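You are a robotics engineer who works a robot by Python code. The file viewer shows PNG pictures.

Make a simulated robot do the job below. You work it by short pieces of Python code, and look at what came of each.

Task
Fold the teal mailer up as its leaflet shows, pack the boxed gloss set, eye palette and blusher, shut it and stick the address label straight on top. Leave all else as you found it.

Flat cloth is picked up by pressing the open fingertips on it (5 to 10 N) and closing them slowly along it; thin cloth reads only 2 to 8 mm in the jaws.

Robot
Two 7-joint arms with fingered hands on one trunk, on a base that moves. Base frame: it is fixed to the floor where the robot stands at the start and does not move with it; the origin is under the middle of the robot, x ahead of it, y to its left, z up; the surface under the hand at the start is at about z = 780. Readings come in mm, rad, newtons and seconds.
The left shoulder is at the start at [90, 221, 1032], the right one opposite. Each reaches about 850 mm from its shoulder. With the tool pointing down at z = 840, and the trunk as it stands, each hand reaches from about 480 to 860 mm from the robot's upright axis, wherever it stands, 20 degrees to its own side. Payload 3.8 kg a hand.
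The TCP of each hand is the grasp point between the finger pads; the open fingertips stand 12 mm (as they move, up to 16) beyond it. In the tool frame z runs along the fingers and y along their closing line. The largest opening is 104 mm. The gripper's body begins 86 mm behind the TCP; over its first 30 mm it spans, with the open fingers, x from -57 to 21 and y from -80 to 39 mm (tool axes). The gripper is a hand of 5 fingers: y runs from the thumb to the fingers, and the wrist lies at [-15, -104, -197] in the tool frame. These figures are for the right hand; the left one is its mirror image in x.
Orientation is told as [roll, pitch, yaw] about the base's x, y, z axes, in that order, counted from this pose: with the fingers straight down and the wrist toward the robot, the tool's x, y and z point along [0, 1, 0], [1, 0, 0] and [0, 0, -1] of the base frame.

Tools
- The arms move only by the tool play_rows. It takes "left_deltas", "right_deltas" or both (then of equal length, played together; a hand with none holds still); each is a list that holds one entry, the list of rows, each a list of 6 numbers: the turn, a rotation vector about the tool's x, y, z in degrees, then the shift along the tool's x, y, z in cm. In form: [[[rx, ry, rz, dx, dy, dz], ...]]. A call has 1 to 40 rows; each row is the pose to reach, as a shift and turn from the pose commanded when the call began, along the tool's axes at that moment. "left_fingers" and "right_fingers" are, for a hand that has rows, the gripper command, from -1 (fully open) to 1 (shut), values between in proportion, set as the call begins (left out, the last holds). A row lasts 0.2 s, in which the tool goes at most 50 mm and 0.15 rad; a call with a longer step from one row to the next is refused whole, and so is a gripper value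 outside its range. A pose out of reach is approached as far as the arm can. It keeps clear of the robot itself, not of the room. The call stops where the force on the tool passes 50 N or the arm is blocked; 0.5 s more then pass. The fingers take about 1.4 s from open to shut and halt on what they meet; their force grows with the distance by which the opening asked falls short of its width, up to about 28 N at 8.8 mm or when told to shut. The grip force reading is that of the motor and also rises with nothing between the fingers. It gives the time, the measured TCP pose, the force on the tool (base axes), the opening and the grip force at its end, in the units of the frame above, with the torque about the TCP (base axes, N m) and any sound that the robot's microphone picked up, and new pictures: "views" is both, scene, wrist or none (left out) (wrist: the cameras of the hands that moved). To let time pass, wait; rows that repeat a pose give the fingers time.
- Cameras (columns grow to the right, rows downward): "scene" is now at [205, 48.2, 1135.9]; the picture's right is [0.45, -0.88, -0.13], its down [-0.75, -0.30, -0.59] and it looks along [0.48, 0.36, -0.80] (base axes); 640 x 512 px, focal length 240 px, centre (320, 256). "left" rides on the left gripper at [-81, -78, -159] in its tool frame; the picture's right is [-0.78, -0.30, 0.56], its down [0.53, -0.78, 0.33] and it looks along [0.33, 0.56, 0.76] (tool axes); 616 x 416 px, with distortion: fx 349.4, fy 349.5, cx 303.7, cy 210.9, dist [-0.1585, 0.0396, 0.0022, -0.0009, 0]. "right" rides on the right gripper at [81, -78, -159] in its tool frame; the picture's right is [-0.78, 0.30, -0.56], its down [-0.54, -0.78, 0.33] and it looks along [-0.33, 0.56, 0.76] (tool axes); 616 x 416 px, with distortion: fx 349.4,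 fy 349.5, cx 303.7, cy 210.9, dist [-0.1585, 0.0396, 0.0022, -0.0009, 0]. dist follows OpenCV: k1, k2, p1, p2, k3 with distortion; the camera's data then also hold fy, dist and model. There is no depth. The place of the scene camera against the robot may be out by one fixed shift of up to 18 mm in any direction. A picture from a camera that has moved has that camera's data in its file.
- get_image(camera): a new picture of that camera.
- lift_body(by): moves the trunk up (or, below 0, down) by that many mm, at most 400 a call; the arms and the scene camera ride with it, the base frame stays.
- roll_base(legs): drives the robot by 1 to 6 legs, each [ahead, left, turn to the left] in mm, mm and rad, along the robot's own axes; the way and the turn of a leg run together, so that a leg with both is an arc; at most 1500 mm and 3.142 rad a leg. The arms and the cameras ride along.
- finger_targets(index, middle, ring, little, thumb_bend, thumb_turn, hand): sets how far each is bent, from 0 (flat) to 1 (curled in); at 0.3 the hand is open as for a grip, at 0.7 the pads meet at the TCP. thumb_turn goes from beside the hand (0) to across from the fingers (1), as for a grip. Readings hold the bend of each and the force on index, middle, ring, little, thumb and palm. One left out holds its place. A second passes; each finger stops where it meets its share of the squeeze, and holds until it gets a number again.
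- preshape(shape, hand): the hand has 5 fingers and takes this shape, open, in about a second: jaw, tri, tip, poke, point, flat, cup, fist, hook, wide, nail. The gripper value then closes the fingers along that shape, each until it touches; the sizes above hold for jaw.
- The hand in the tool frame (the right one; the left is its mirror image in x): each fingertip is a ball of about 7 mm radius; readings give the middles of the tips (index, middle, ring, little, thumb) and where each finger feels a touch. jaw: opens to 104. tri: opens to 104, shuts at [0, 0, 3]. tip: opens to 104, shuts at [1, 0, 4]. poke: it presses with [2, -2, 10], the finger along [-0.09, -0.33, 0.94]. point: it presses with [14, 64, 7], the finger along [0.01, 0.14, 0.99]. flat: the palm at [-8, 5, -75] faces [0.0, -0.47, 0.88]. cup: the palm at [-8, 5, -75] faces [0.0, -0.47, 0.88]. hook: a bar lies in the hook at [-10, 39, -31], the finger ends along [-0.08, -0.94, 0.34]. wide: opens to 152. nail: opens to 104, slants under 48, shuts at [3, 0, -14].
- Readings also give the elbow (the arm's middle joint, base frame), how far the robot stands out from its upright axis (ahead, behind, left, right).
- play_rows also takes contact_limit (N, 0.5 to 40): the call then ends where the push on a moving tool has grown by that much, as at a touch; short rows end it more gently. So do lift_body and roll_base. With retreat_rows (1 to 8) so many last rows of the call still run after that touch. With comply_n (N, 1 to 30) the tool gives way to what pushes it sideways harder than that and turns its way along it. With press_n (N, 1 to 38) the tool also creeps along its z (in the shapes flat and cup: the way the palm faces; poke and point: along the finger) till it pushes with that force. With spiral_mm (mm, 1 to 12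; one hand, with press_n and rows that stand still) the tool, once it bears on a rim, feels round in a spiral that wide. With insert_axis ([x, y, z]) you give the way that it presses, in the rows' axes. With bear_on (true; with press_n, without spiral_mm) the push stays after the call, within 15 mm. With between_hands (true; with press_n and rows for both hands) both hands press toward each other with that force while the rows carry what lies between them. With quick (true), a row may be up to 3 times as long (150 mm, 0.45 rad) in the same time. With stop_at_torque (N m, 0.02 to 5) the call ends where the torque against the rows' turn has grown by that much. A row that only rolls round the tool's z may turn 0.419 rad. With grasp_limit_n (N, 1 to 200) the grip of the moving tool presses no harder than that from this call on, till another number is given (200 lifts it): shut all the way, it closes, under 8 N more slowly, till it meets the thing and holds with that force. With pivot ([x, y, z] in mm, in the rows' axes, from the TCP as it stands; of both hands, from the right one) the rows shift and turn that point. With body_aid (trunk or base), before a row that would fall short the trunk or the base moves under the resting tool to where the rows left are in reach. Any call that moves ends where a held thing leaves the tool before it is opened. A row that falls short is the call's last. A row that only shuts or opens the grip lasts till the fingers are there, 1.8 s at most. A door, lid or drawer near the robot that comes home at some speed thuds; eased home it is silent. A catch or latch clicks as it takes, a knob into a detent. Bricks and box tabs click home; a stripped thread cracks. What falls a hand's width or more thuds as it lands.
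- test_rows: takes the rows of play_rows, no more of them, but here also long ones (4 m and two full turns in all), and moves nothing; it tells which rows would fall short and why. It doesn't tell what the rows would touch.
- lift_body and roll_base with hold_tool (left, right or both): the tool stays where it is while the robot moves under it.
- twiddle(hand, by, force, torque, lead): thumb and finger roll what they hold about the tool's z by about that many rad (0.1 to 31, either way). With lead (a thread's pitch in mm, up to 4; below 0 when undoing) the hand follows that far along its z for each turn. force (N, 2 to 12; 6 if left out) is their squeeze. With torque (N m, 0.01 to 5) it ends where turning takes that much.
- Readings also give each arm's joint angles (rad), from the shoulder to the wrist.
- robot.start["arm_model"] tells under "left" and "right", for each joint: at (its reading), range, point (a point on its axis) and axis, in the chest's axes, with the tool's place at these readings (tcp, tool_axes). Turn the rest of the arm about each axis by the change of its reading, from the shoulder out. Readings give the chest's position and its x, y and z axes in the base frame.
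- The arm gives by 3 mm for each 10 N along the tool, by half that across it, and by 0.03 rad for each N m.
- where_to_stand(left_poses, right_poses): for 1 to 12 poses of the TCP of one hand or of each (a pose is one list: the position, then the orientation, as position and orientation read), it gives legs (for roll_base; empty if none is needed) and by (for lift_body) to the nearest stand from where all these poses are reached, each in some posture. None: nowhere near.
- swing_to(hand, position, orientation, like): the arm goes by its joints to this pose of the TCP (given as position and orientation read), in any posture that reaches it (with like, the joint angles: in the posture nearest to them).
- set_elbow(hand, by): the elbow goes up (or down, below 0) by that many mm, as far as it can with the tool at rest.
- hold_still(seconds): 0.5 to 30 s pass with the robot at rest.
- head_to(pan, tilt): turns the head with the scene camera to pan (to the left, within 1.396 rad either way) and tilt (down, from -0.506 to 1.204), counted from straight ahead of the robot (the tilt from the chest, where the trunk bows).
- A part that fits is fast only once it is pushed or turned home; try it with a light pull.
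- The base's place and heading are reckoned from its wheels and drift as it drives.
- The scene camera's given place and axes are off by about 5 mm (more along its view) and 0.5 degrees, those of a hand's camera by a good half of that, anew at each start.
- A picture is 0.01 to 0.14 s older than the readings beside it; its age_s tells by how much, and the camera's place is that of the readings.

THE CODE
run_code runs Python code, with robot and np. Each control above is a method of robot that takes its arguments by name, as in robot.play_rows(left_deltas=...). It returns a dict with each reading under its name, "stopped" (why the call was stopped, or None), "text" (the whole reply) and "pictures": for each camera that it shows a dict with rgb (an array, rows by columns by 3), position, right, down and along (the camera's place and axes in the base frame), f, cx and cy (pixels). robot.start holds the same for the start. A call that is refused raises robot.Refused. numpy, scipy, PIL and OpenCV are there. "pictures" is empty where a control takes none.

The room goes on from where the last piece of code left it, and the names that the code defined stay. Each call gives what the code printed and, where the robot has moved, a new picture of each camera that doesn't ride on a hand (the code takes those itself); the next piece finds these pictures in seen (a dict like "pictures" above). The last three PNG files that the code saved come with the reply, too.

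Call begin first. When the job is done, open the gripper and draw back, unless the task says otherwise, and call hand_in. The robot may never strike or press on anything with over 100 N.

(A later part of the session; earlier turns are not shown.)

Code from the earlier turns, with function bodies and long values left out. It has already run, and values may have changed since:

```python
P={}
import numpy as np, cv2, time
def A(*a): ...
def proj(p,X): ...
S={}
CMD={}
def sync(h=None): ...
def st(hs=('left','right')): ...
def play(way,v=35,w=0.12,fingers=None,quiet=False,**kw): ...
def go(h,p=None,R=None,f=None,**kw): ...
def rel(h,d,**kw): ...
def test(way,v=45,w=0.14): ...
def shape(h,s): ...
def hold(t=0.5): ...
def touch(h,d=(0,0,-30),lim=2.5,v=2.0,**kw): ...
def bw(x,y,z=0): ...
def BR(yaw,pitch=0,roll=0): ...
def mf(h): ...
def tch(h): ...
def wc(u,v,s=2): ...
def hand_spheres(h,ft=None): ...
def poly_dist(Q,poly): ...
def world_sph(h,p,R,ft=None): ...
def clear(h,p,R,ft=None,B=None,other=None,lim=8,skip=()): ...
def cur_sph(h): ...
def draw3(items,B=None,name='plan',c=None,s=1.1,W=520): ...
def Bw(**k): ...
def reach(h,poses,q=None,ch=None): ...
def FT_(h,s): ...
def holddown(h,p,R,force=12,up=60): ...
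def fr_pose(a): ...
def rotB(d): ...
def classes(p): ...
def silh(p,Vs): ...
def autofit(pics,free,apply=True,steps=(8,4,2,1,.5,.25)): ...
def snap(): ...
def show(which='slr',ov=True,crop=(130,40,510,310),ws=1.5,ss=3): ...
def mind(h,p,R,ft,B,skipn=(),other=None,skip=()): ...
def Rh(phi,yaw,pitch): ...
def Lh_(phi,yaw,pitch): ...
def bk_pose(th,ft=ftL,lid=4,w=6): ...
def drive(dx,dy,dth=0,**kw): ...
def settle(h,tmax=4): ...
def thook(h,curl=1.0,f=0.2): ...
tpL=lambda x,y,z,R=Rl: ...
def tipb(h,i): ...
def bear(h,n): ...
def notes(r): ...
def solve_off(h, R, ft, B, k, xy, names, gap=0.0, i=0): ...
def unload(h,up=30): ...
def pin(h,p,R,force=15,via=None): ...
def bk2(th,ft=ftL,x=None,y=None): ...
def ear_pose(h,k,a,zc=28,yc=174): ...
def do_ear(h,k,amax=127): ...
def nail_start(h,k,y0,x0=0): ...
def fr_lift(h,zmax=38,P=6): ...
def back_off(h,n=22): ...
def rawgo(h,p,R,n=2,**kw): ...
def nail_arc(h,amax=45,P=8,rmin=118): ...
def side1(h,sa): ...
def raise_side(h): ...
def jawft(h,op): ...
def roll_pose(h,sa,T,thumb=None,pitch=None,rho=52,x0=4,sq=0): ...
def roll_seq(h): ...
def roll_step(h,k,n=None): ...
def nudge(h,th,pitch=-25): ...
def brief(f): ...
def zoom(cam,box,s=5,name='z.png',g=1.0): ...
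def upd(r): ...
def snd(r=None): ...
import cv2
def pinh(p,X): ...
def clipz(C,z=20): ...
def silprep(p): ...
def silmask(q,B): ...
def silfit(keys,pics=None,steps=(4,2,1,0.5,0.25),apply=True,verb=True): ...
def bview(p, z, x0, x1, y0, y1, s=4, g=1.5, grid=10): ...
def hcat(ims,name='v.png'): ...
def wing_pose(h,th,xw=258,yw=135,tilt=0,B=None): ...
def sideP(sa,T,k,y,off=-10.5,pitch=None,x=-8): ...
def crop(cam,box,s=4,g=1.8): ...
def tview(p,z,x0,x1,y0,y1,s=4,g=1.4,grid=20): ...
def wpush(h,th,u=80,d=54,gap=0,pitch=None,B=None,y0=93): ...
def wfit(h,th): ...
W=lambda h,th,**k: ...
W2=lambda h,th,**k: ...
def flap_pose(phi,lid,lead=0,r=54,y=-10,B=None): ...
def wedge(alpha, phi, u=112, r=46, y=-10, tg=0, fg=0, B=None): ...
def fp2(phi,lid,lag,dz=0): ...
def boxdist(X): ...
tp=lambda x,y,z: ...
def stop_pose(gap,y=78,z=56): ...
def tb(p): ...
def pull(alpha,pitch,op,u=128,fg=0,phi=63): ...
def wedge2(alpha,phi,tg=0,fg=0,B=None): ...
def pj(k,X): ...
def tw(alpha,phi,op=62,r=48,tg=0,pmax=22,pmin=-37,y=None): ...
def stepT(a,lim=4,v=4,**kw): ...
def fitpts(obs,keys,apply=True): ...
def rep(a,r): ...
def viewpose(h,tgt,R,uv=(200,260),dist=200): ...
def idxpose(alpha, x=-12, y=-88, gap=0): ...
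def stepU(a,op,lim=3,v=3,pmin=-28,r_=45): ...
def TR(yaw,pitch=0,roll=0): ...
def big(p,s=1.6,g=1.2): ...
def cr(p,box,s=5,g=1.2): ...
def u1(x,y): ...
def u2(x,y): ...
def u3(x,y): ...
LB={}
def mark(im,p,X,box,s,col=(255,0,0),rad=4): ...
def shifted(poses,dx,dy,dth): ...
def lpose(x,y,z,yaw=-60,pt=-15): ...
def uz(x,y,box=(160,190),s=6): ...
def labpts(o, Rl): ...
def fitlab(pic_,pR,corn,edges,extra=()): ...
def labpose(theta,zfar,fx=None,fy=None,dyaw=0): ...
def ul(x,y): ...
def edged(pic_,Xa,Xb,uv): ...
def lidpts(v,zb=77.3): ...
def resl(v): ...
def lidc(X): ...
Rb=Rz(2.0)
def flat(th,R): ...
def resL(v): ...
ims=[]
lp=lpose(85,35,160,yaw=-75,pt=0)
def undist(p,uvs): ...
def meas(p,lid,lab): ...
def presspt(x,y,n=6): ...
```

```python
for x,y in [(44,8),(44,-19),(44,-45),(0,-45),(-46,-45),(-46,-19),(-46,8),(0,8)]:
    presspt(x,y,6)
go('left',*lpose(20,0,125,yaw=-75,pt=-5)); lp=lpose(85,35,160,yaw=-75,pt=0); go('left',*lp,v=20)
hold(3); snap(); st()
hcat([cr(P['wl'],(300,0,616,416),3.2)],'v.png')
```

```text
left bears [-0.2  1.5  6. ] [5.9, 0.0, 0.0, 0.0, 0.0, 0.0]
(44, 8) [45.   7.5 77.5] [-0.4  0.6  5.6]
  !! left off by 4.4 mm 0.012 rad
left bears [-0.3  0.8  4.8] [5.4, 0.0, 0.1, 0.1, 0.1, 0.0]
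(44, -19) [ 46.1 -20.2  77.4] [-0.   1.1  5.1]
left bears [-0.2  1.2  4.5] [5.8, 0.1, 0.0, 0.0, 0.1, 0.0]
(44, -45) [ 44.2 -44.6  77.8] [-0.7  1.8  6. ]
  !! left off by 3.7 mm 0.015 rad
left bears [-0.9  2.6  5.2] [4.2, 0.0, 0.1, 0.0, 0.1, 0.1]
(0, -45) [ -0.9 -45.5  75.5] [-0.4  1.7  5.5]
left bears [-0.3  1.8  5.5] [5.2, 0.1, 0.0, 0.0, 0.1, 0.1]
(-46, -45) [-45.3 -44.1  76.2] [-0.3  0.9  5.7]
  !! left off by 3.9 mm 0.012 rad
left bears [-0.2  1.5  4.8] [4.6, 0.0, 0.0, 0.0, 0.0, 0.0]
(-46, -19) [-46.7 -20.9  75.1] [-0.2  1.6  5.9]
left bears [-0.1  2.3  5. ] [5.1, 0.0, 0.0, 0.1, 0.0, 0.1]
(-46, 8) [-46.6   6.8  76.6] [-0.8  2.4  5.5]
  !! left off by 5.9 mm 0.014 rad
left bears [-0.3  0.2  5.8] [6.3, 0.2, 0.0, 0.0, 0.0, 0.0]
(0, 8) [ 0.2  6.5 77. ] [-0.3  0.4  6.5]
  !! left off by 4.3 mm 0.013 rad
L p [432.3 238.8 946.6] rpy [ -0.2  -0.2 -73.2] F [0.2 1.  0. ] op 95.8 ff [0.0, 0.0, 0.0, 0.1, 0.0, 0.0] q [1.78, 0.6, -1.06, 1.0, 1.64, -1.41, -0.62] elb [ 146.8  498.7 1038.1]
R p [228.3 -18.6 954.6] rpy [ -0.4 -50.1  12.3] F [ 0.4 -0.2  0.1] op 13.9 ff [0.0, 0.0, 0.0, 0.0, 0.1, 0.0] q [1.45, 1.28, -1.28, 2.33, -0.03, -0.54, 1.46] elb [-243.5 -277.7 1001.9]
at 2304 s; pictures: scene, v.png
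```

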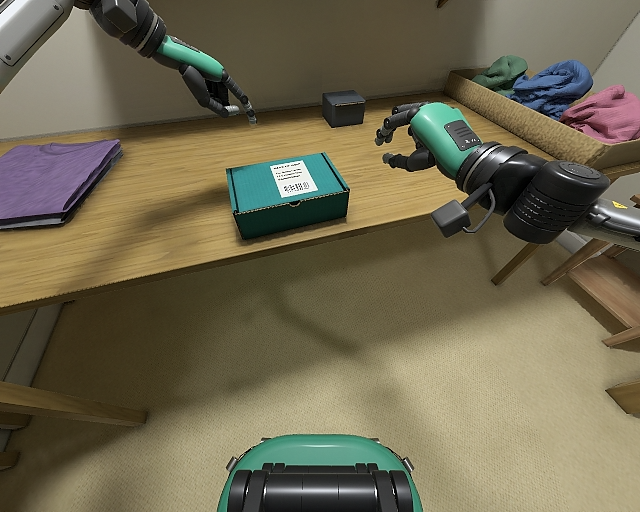

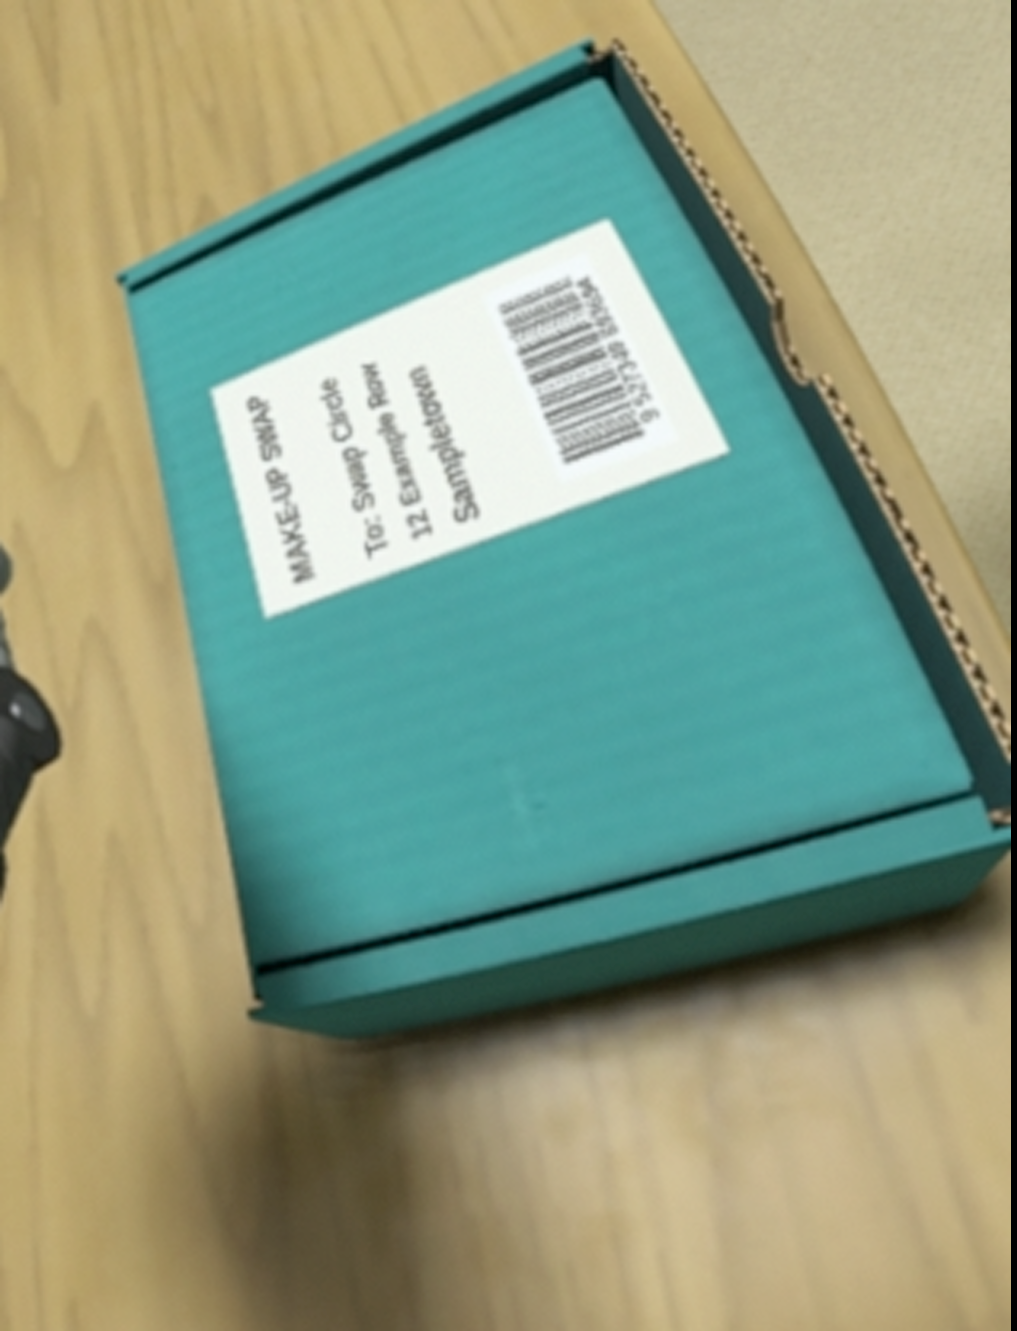

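```python
meas(P['wl'],[ul(252,968),ul(127,294),ul(601,76),ul(972,787)],[ul(265,617),ul(210,388),ul(609,219),ul(730,451)])
go('left',*lpose(0,-19,115,yaw=-75,pt=-8))
presspt(0,-19,12)
go('left',*lpose(-5,-19,92,yaw=-75,pt=-8),v=10)
r=touch('left',(0,0,-22),lim=1.5,v=2.5); bear('left',3)
t0=tipb('left',0); sync('left')
for i in range(2):
    r=rel('left',Rb@A(6,0,0),v=1,press_n=3); print(tipb('left',0),np.round(S['left_wrist_force'],1))
unload('left',16)
go('left',*lpose(20,0,125,yaw=-75,pt=-5)); lp=lpose(85,35,160,yaw=-75,pt=0); go('left',*lp,v=20)
hold(1); snap(); st()
hcat([cr(P['wl'],(300,0,616,416),3.2)],'v.png')
```

```text
[[ 54.9  20.2]
 [ 55.6 -55.8]
 [-58.1 -56. ]
 [-58.8  19.6]] centre [ -1.6 -18. ]
angle 0.18 0.56
left bears [-0.9  4.4  9.9] [10.0, 0.0, 0.1, 0.0, 0.0, 0.0]
(0, -19) [  0.9 -21.   76. ] [-0.6  4.4 11.5]
  !! left off by 5.7 mm 0.017 rad
left bears [0.2 0.3 2.9] [2.7, 0.1, 0.0, 0.0, 0.0, 0.1]
[  1.7 -19.9  77.9] [-0.9  0.4  2.9]
[  7.9 -18.9  77.4] [-2.2 -0.5  3.3]
L p [434.  239.  943.8] rpy [ -0.1  -0.1 -72.9] F [-0.3 -0.5  0.5] op 0.0 ff [0.1, 0.1, 0.1, 0.1, 0.1, 0.0] q [1.77, 0.59, -1.03, 0.98, 1.61, -1.42, -0.63] elb [ 147.1  493.5 1034.3]
R p [227.8 -18.  955.2] rpy [ -0.3 -50.1  12.2] F [0.1 0.8 0.1] op 13.9 ff [0.1, 0.0, 0.0, 0.0, 0.0, 0.1] q [1.46, 1.28, -1.28, 2.33, -0.03, -0.54, 1.46] elb [-245.5 -279.4 1001.4]
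at 2327 s; pictures: scene, v.png
```

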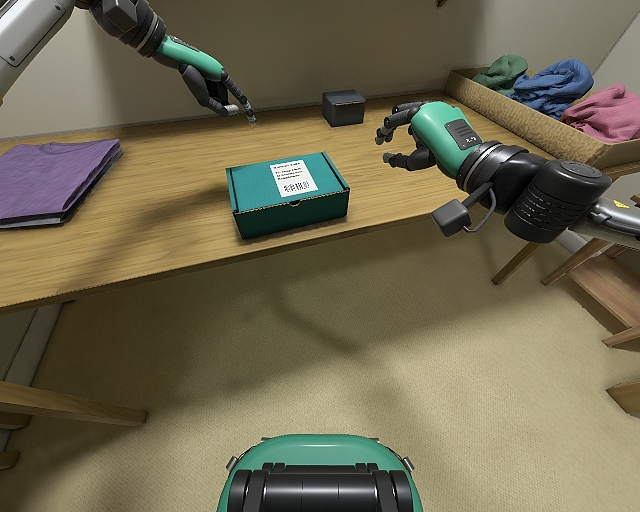

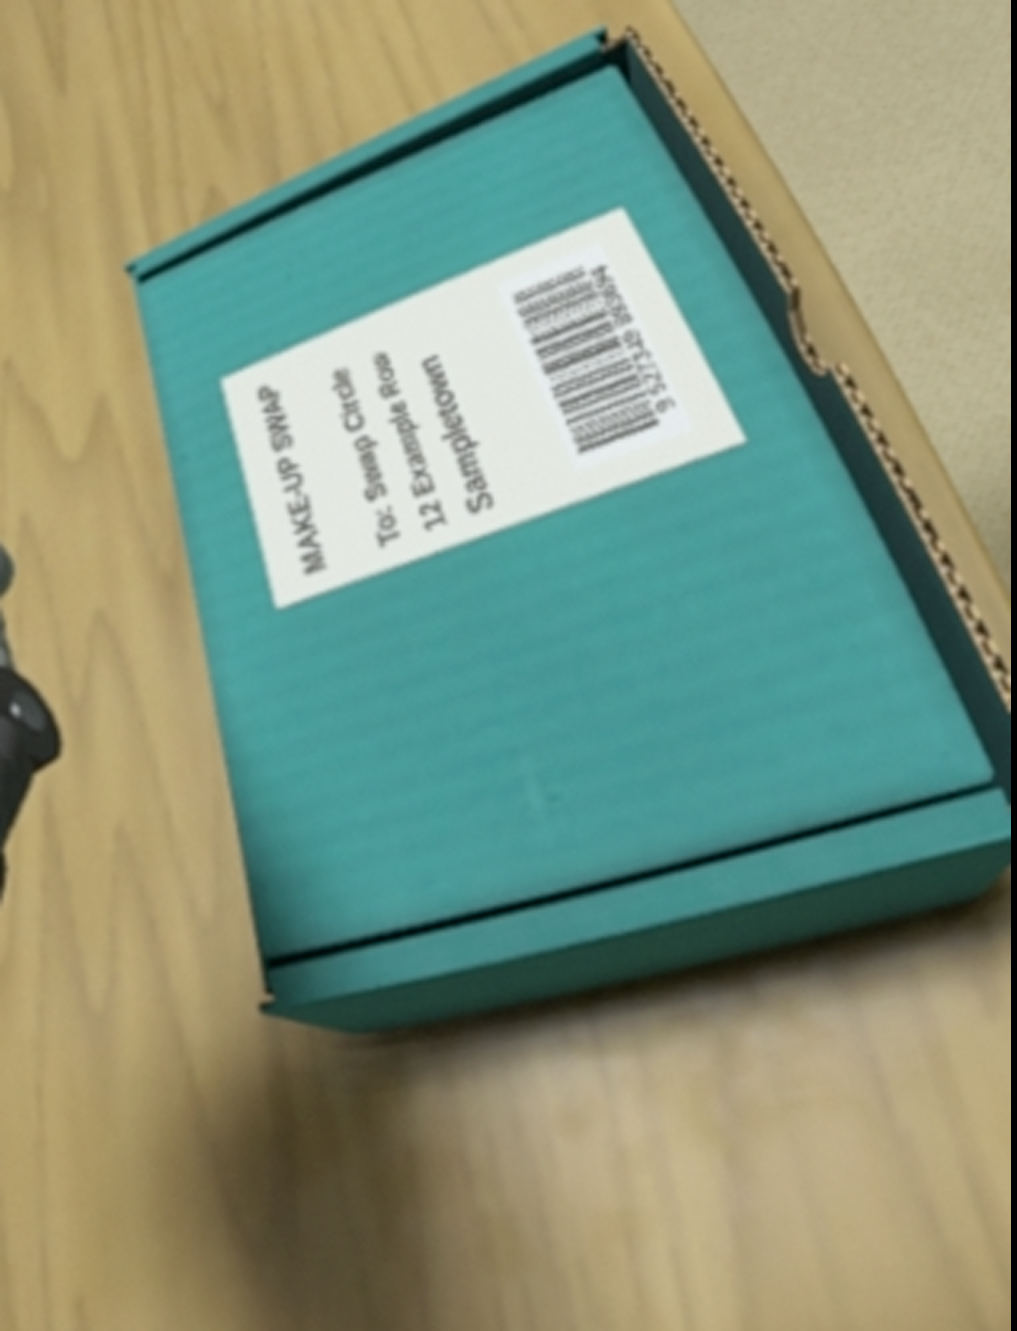

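```python
meas(P['wl'],[ul(266,962),ul(136,284),ul(617,65),ul(993,779)],[ul(278,609),ul(220,380),ul(624,208),ul(747,440)])
lw=[(A(380,300,1000),BR(-60,-10)),(A(300,380,1010),BR(-40,-20))]
print(test({'left':lw})[:30]); play({'left':lw})
shape('left','jaw'); shape('right','jaw')
go('left',CMD['left'][0],CMD['left'][1],f=-1,grasp_limit_n=200); 
rw=(A(230,-90,985),BR(20,-35)); print(test({'right':[rw]})[:30])
go('right',*rw,f=-1,grasp_limit_n=200)
hold(20); snap(); st()
hcat([crop('s',(200,70,400,260),5,1.2)],'v.png'); hcat([big(P['wl'],1.5),big(P['wr'],1.5)],'w.png')
print('printer corner now',np.round(proj(P['s'],LB['botL']),1),np.round(proj(P['s'],LB['topL']),1))
```

```text
[[ 54.9  20.1]
 [ 56.  -55.6]
 [-57.9 -56.5]
 [-58.8  18.9]] centre [ -1.4 -18.2]
angle 0.54 0.76
every row is in reach
left fin
every row is in reach
right fi
  !! right off by 3.5 mm 0.005 rad
L p [ 299.9  380.7 1007.3] rpy [ -0.2 -20.1 -37.9] F [0.7 0.5 0.1] op 95.8 ff [0.0, 0.0, 0.0, 0.1, 0.0, 0.0] q [1.49, 1.64, -0.84, 2.16, 1.6, -0.89, 0.25] elb [ -48.2  710.4 1055. ]
R p [231.3 -87.9 986.5] rpy [ -0.3 -34.8  22. ] F [ 0.5 -0.   0.4] op 96.2 ff [0.0, 0.0, 0.1, 0.0, 0.0, 0.0] q [2.0, 1.34, -1.58, 2.05, 1.57, -0.42, 0.09] elb [-256.8 -282.5 1049.8]
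printer corner now [330.9 127.9] [331.6 105.2]
at 2353 s; pictures: scene, v.png, w.png
```

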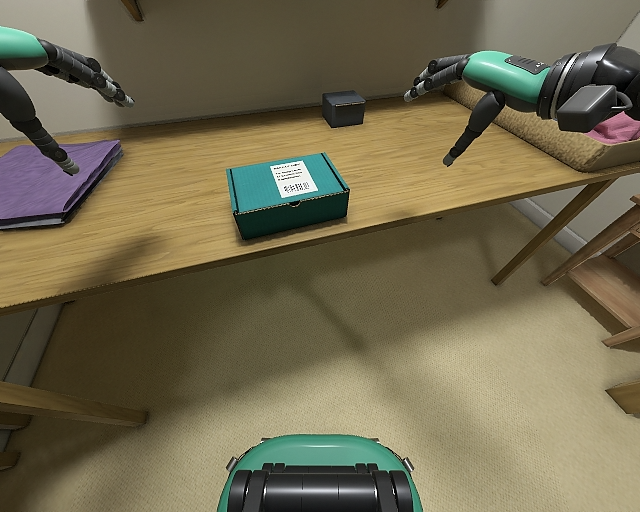

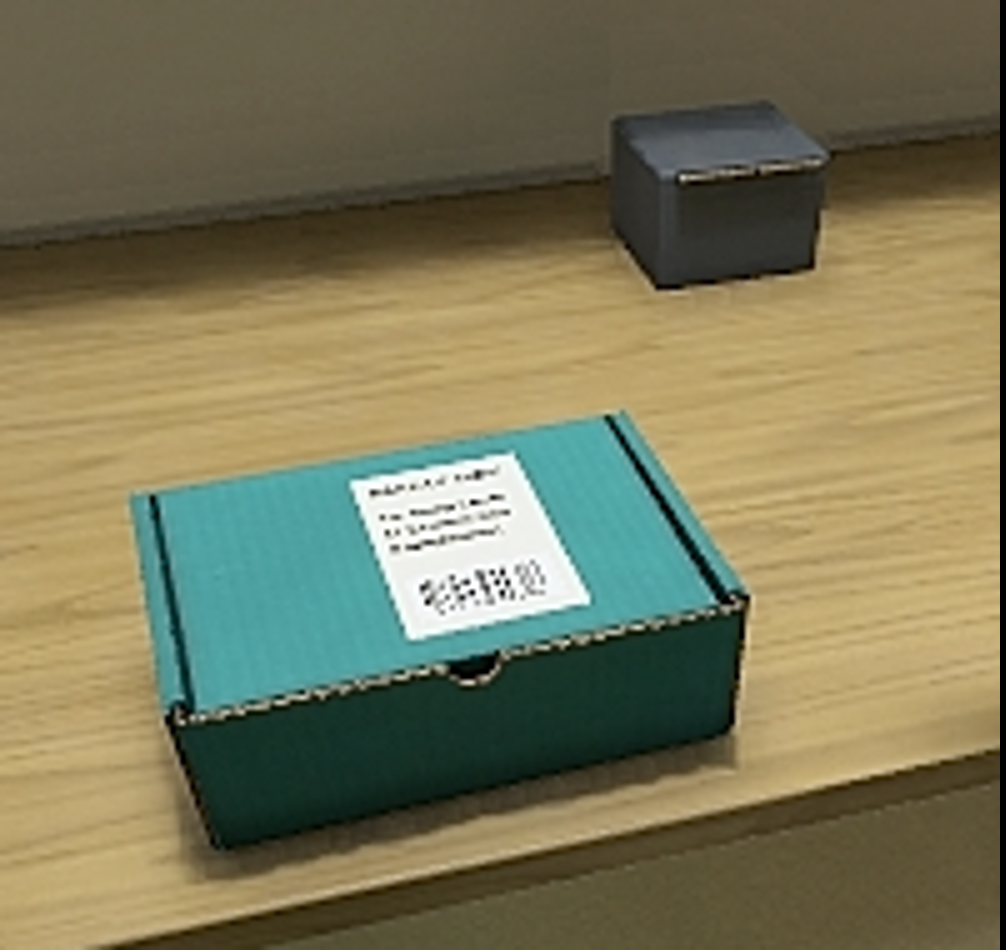

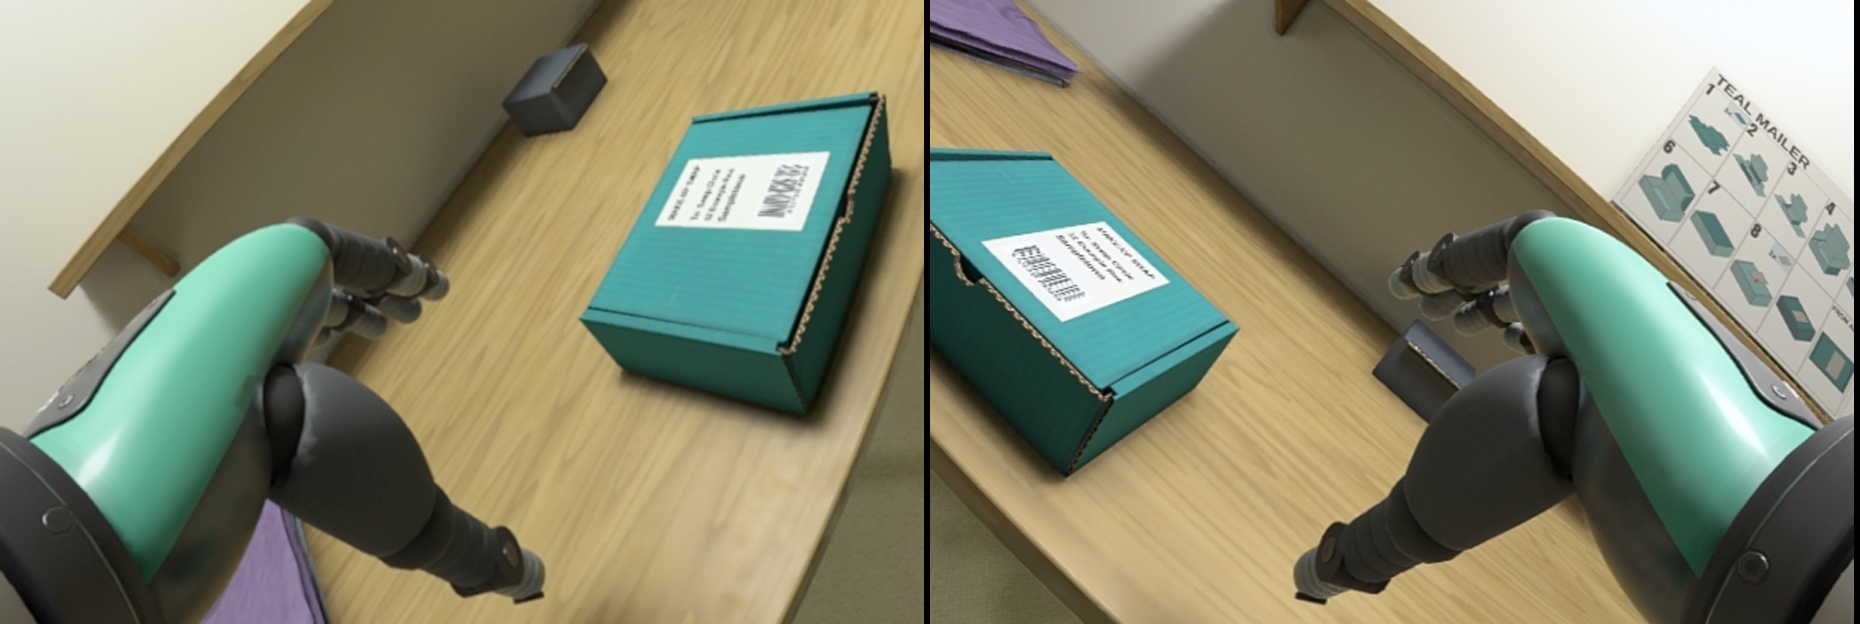

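```python
ims=[]
for pan,tilt in ((0.95,0.25),(-0.6,0.25)):
    r=robot.head_to(pan=pan,tilt=tilt); ims.append(r['pictures']['scene']['rgb'])
r=robot.head_to(pan=0,tilt=0.55); upd(r)
hcat([cv2.resize(i,None,fx=1.4,fy=1.4) for i in ims],'v.png')
```

```text
at 2361 s; pictures: scene, v.png
```

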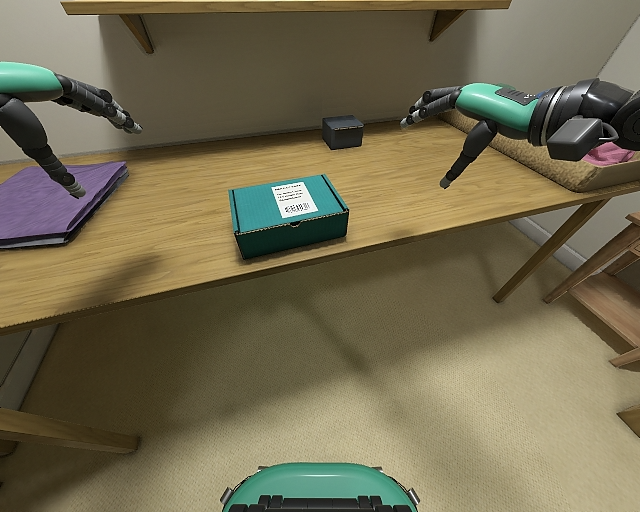

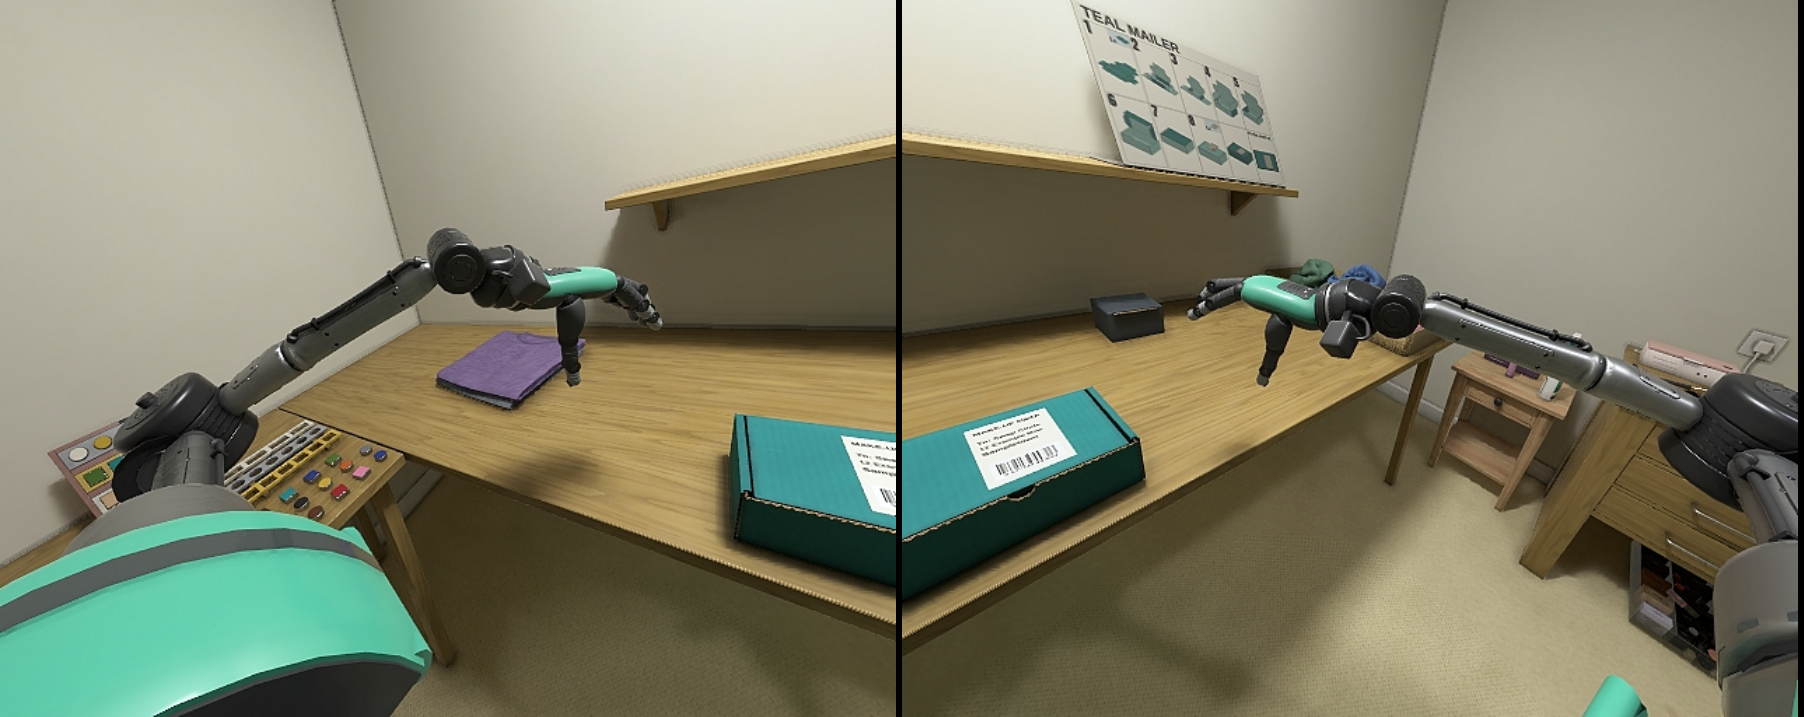

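Request:
hand_in()

```text
Handed in.
```

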